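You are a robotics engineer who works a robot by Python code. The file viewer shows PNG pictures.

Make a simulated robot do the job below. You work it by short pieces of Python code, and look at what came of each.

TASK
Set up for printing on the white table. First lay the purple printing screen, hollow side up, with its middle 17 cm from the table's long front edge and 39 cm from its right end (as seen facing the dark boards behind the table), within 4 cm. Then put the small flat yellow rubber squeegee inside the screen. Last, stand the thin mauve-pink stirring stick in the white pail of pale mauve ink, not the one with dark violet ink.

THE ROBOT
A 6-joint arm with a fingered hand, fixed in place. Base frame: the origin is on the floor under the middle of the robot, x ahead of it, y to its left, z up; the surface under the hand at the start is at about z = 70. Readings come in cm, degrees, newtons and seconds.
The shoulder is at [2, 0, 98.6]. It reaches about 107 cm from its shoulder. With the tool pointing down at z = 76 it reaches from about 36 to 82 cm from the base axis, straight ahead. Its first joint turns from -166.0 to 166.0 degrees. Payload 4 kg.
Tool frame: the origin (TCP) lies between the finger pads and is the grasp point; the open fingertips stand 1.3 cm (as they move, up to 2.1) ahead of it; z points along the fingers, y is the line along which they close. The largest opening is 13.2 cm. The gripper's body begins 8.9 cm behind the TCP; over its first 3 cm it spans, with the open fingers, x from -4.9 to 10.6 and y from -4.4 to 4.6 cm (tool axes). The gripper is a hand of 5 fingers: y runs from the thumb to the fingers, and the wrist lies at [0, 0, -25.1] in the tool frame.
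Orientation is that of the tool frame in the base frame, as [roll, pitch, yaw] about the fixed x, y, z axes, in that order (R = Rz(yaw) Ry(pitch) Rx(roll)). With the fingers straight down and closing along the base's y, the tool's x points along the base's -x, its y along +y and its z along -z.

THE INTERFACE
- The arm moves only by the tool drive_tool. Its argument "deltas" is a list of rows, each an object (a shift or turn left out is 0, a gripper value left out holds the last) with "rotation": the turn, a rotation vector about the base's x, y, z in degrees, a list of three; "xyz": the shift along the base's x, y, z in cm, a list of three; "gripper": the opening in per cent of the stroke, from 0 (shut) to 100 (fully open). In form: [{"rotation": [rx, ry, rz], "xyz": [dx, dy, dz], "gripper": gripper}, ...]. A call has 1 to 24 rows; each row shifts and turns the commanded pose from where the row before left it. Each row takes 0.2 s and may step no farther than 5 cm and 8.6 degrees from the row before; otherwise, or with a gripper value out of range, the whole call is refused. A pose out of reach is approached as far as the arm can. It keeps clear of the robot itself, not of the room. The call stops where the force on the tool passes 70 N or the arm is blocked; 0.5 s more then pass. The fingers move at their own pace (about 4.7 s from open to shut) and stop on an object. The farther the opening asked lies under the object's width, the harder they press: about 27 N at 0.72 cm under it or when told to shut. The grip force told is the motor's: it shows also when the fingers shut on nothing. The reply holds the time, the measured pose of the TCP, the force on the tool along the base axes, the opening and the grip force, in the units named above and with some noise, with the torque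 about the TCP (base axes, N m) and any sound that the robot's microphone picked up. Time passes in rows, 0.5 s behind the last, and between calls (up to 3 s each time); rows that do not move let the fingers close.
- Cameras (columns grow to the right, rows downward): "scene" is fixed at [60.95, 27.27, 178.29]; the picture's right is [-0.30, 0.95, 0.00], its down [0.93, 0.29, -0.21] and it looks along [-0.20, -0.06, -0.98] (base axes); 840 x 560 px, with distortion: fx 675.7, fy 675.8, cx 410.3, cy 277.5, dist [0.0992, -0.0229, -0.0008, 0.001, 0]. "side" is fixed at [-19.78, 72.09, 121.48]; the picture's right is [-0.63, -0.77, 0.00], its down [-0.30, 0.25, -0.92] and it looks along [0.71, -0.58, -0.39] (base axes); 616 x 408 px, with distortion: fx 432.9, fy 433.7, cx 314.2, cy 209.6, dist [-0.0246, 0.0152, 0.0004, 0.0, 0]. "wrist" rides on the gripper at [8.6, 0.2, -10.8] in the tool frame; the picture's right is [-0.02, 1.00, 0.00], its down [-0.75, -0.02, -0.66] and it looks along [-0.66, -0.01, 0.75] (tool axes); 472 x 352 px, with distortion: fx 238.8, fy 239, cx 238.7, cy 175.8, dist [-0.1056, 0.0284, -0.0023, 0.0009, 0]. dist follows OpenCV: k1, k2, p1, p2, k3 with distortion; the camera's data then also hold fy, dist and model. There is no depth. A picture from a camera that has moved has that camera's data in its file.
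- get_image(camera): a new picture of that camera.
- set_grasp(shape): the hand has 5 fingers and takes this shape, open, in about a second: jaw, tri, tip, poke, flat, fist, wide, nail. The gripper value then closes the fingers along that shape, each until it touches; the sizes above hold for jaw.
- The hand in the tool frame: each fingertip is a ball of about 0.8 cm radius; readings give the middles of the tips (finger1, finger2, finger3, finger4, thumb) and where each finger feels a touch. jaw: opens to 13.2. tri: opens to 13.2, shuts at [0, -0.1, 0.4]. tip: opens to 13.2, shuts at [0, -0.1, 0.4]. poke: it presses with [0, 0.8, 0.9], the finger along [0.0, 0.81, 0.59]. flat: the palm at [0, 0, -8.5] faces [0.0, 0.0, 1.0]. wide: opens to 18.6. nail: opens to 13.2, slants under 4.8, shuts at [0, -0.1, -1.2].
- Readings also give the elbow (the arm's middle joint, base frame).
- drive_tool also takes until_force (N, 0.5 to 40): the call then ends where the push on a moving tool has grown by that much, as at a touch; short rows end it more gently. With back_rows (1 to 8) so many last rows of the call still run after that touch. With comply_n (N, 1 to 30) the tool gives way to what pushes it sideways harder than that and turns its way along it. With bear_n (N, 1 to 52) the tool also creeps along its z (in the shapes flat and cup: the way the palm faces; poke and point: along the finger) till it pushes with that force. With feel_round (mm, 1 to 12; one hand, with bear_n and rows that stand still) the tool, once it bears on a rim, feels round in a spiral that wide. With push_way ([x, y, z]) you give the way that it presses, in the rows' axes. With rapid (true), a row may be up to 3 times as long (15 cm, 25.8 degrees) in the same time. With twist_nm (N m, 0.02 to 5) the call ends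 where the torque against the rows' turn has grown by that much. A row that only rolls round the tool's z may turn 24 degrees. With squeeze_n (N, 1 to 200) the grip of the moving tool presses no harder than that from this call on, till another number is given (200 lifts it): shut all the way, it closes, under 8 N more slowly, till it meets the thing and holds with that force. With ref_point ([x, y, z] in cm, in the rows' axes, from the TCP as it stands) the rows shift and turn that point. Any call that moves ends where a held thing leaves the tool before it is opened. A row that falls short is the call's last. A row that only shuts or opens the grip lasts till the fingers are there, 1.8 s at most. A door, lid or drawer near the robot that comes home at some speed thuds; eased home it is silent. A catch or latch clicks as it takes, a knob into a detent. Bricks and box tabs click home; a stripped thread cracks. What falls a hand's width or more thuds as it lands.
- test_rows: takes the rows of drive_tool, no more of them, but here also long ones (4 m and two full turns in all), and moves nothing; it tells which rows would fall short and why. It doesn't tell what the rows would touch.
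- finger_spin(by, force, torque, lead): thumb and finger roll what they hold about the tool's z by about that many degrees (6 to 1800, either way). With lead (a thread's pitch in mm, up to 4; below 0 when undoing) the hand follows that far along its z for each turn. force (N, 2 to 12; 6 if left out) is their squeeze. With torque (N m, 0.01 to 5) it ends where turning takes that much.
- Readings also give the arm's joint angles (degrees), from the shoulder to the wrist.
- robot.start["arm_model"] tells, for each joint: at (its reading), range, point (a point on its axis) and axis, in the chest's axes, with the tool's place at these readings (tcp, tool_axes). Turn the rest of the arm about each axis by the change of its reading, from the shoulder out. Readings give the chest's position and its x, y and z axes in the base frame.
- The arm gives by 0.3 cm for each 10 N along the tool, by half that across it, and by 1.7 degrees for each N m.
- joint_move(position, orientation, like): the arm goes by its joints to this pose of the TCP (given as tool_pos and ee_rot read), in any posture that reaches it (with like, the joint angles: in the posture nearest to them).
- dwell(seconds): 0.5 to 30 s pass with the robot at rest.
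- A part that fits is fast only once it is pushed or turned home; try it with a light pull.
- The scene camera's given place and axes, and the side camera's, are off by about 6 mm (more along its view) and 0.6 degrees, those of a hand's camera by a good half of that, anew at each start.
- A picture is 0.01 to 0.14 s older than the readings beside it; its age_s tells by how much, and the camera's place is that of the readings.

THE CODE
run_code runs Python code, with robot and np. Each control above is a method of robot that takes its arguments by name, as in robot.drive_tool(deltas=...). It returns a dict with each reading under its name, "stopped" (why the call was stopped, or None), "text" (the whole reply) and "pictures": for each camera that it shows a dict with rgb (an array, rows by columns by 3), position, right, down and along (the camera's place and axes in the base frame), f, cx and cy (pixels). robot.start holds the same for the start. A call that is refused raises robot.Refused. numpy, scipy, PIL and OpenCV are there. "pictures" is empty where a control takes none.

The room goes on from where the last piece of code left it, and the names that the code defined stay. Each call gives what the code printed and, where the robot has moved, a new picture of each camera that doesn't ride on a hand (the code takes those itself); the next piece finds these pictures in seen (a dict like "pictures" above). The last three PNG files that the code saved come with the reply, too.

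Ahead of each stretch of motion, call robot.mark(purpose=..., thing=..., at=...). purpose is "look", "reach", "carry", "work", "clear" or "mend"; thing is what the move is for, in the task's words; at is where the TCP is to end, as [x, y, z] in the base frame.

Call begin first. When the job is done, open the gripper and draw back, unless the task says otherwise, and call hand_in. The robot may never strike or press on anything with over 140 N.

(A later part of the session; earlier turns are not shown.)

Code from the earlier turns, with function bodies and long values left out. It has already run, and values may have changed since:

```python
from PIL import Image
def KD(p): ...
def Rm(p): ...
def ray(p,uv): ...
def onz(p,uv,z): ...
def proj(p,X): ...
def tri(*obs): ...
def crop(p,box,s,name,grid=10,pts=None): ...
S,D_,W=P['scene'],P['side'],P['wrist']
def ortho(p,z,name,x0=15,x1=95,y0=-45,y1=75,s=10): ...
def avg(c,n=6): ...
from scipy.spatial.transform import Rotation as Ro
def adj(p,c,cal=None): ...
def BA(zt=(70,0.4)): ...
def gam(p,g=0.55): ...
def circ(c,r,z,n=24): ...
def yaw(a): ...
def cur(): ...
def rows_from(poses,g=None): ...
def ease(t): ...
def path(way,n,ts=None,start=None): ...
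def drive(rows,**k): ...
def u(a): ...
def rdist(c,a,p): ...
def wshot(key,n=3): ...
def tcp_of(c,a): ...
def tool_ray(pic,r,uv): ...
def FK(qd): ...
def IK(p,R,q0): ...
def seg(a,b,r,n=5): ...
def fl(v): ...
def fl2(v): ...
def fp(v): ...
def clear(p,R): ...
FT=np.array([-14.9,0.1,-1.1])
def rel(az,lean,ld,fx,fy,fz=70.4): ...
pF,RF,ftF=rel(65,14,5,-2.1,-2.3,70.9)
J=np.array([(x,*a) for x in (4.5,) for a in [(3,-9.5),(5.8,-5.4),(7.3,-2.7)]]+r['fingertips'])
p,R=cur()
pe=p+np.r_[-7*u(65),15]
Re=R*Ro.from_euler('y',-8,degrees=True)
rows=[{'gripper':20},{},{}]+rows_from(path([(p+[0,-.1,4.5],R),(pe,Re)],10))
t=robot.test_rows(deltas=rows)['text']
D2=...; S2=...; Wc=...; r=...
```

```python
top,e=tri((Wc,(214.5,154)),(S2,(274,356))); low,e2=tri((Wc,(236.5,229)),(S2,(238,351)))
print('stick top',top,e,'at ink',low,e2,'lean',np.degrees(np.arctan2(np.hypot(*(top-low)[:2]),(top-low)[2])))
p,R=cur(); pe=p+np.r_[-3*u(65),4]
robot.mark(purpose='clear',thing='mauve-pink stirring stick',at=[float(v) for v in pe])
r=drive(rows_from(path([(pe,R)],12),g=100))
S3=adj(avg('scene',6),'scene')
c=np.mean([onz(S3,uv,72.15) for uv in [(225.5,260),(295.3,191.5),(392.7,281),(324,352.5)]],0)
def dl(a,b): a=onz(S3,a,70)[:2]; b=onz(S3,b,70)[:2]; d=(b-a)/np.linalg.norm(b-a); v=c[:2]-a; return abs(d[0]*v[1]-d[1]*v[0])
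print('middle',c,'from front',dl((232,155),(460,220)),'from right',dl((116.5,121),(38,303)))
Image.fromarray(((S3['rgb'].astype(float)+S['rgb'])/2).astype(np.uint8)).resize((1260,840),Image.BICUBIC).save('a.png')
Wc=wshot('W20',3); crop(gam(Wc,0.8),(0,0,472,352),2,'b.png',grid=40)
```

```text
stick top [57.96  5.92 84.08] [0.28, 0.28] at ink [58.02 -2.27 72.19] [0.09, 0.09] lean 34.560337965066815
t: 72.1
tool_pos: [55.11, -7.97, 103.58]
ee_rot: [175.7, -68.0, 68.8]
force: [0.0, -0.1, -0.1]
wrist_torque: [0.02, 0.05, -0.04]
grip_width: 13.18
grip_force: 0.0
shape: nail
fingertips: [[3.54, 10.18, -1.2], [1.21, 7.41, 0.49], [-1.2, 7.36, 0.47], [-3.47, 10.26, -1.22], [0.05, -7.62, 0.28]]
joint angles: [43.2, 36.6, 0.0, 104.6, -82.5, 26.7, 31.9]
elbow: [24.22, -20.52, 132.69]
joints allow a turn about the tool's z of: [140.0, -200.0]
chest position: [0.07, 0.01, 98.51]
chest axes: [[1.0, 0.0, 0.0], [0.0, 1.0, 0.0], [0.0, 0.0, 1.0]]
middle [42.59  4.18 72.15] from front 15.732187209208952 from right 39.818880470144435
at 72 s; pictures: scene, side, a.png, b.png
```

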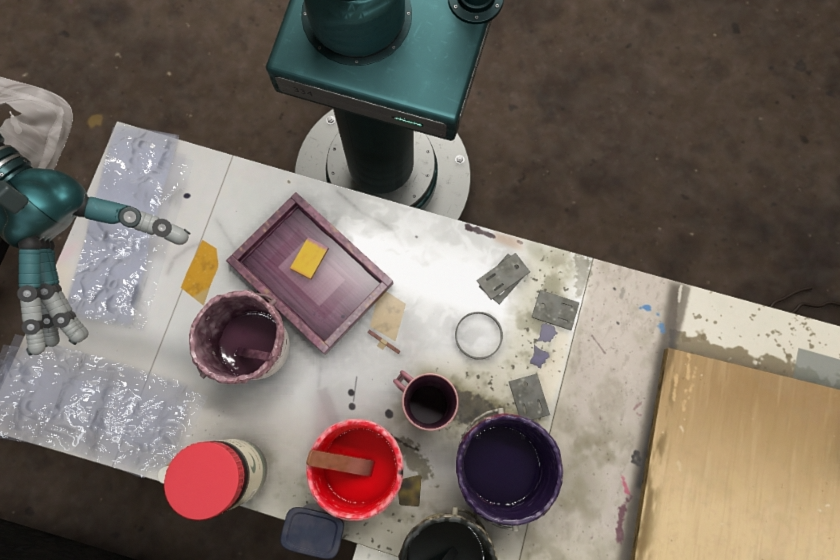

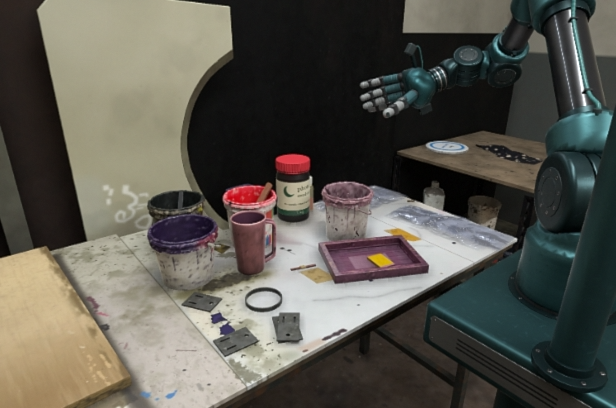

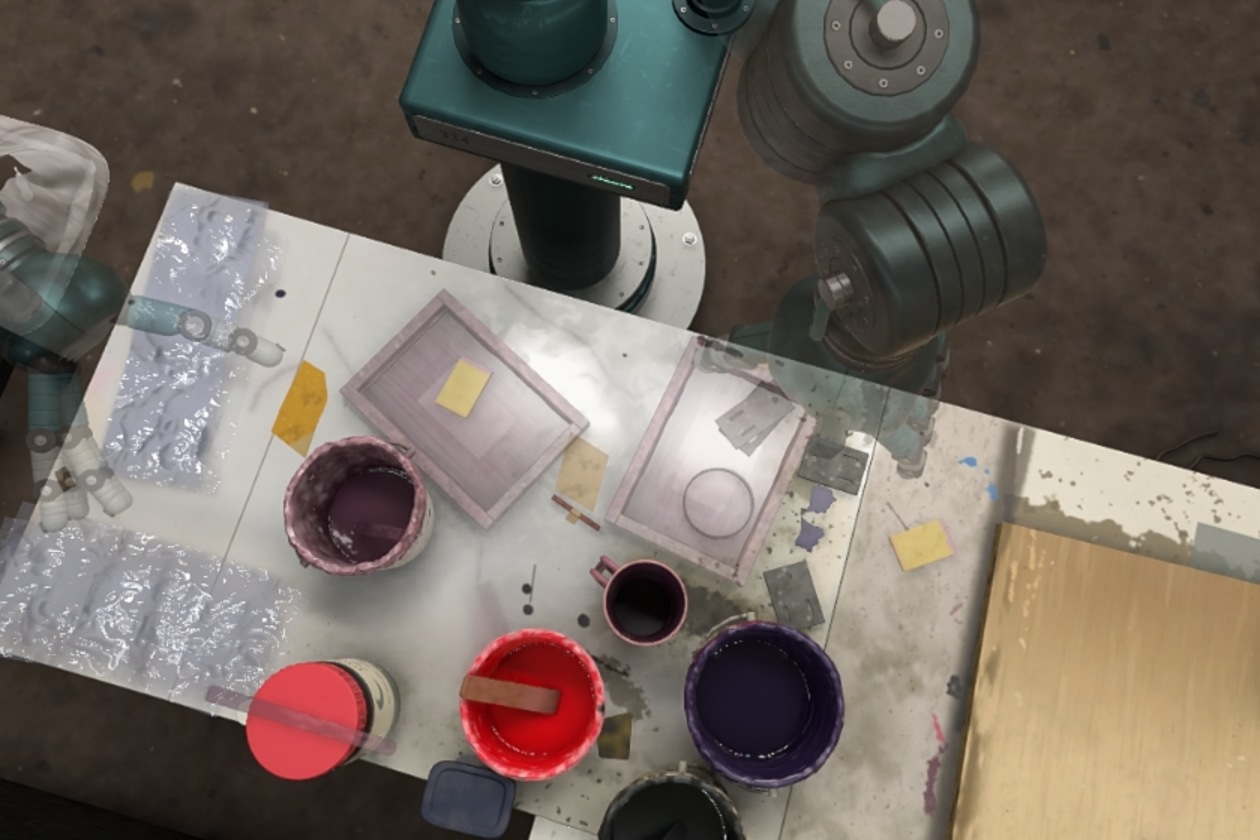

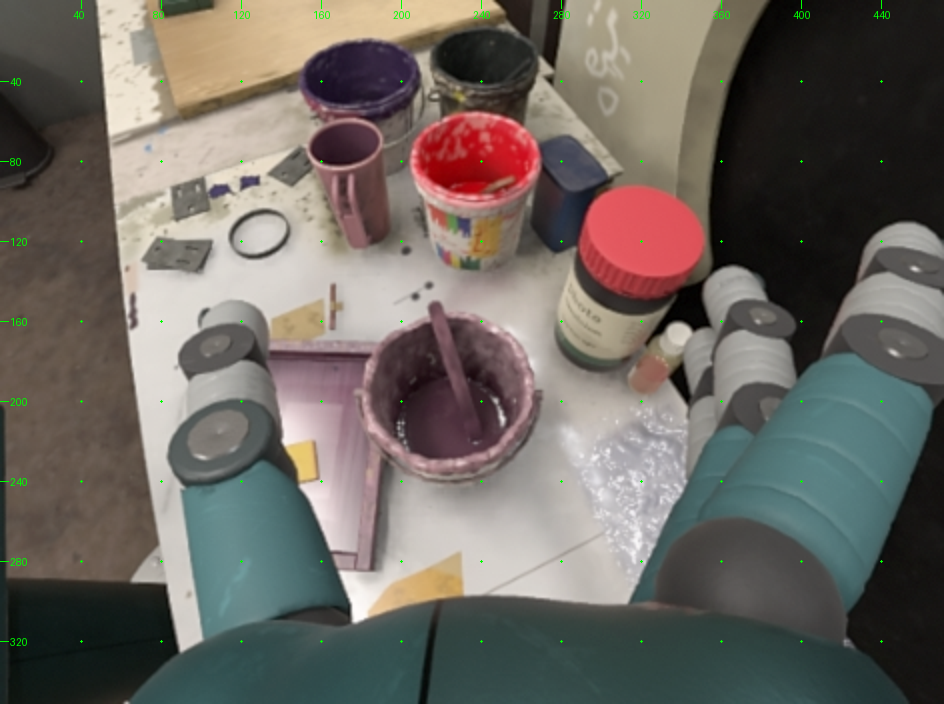

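Request:
hand_in()

```text
Handed in.
```

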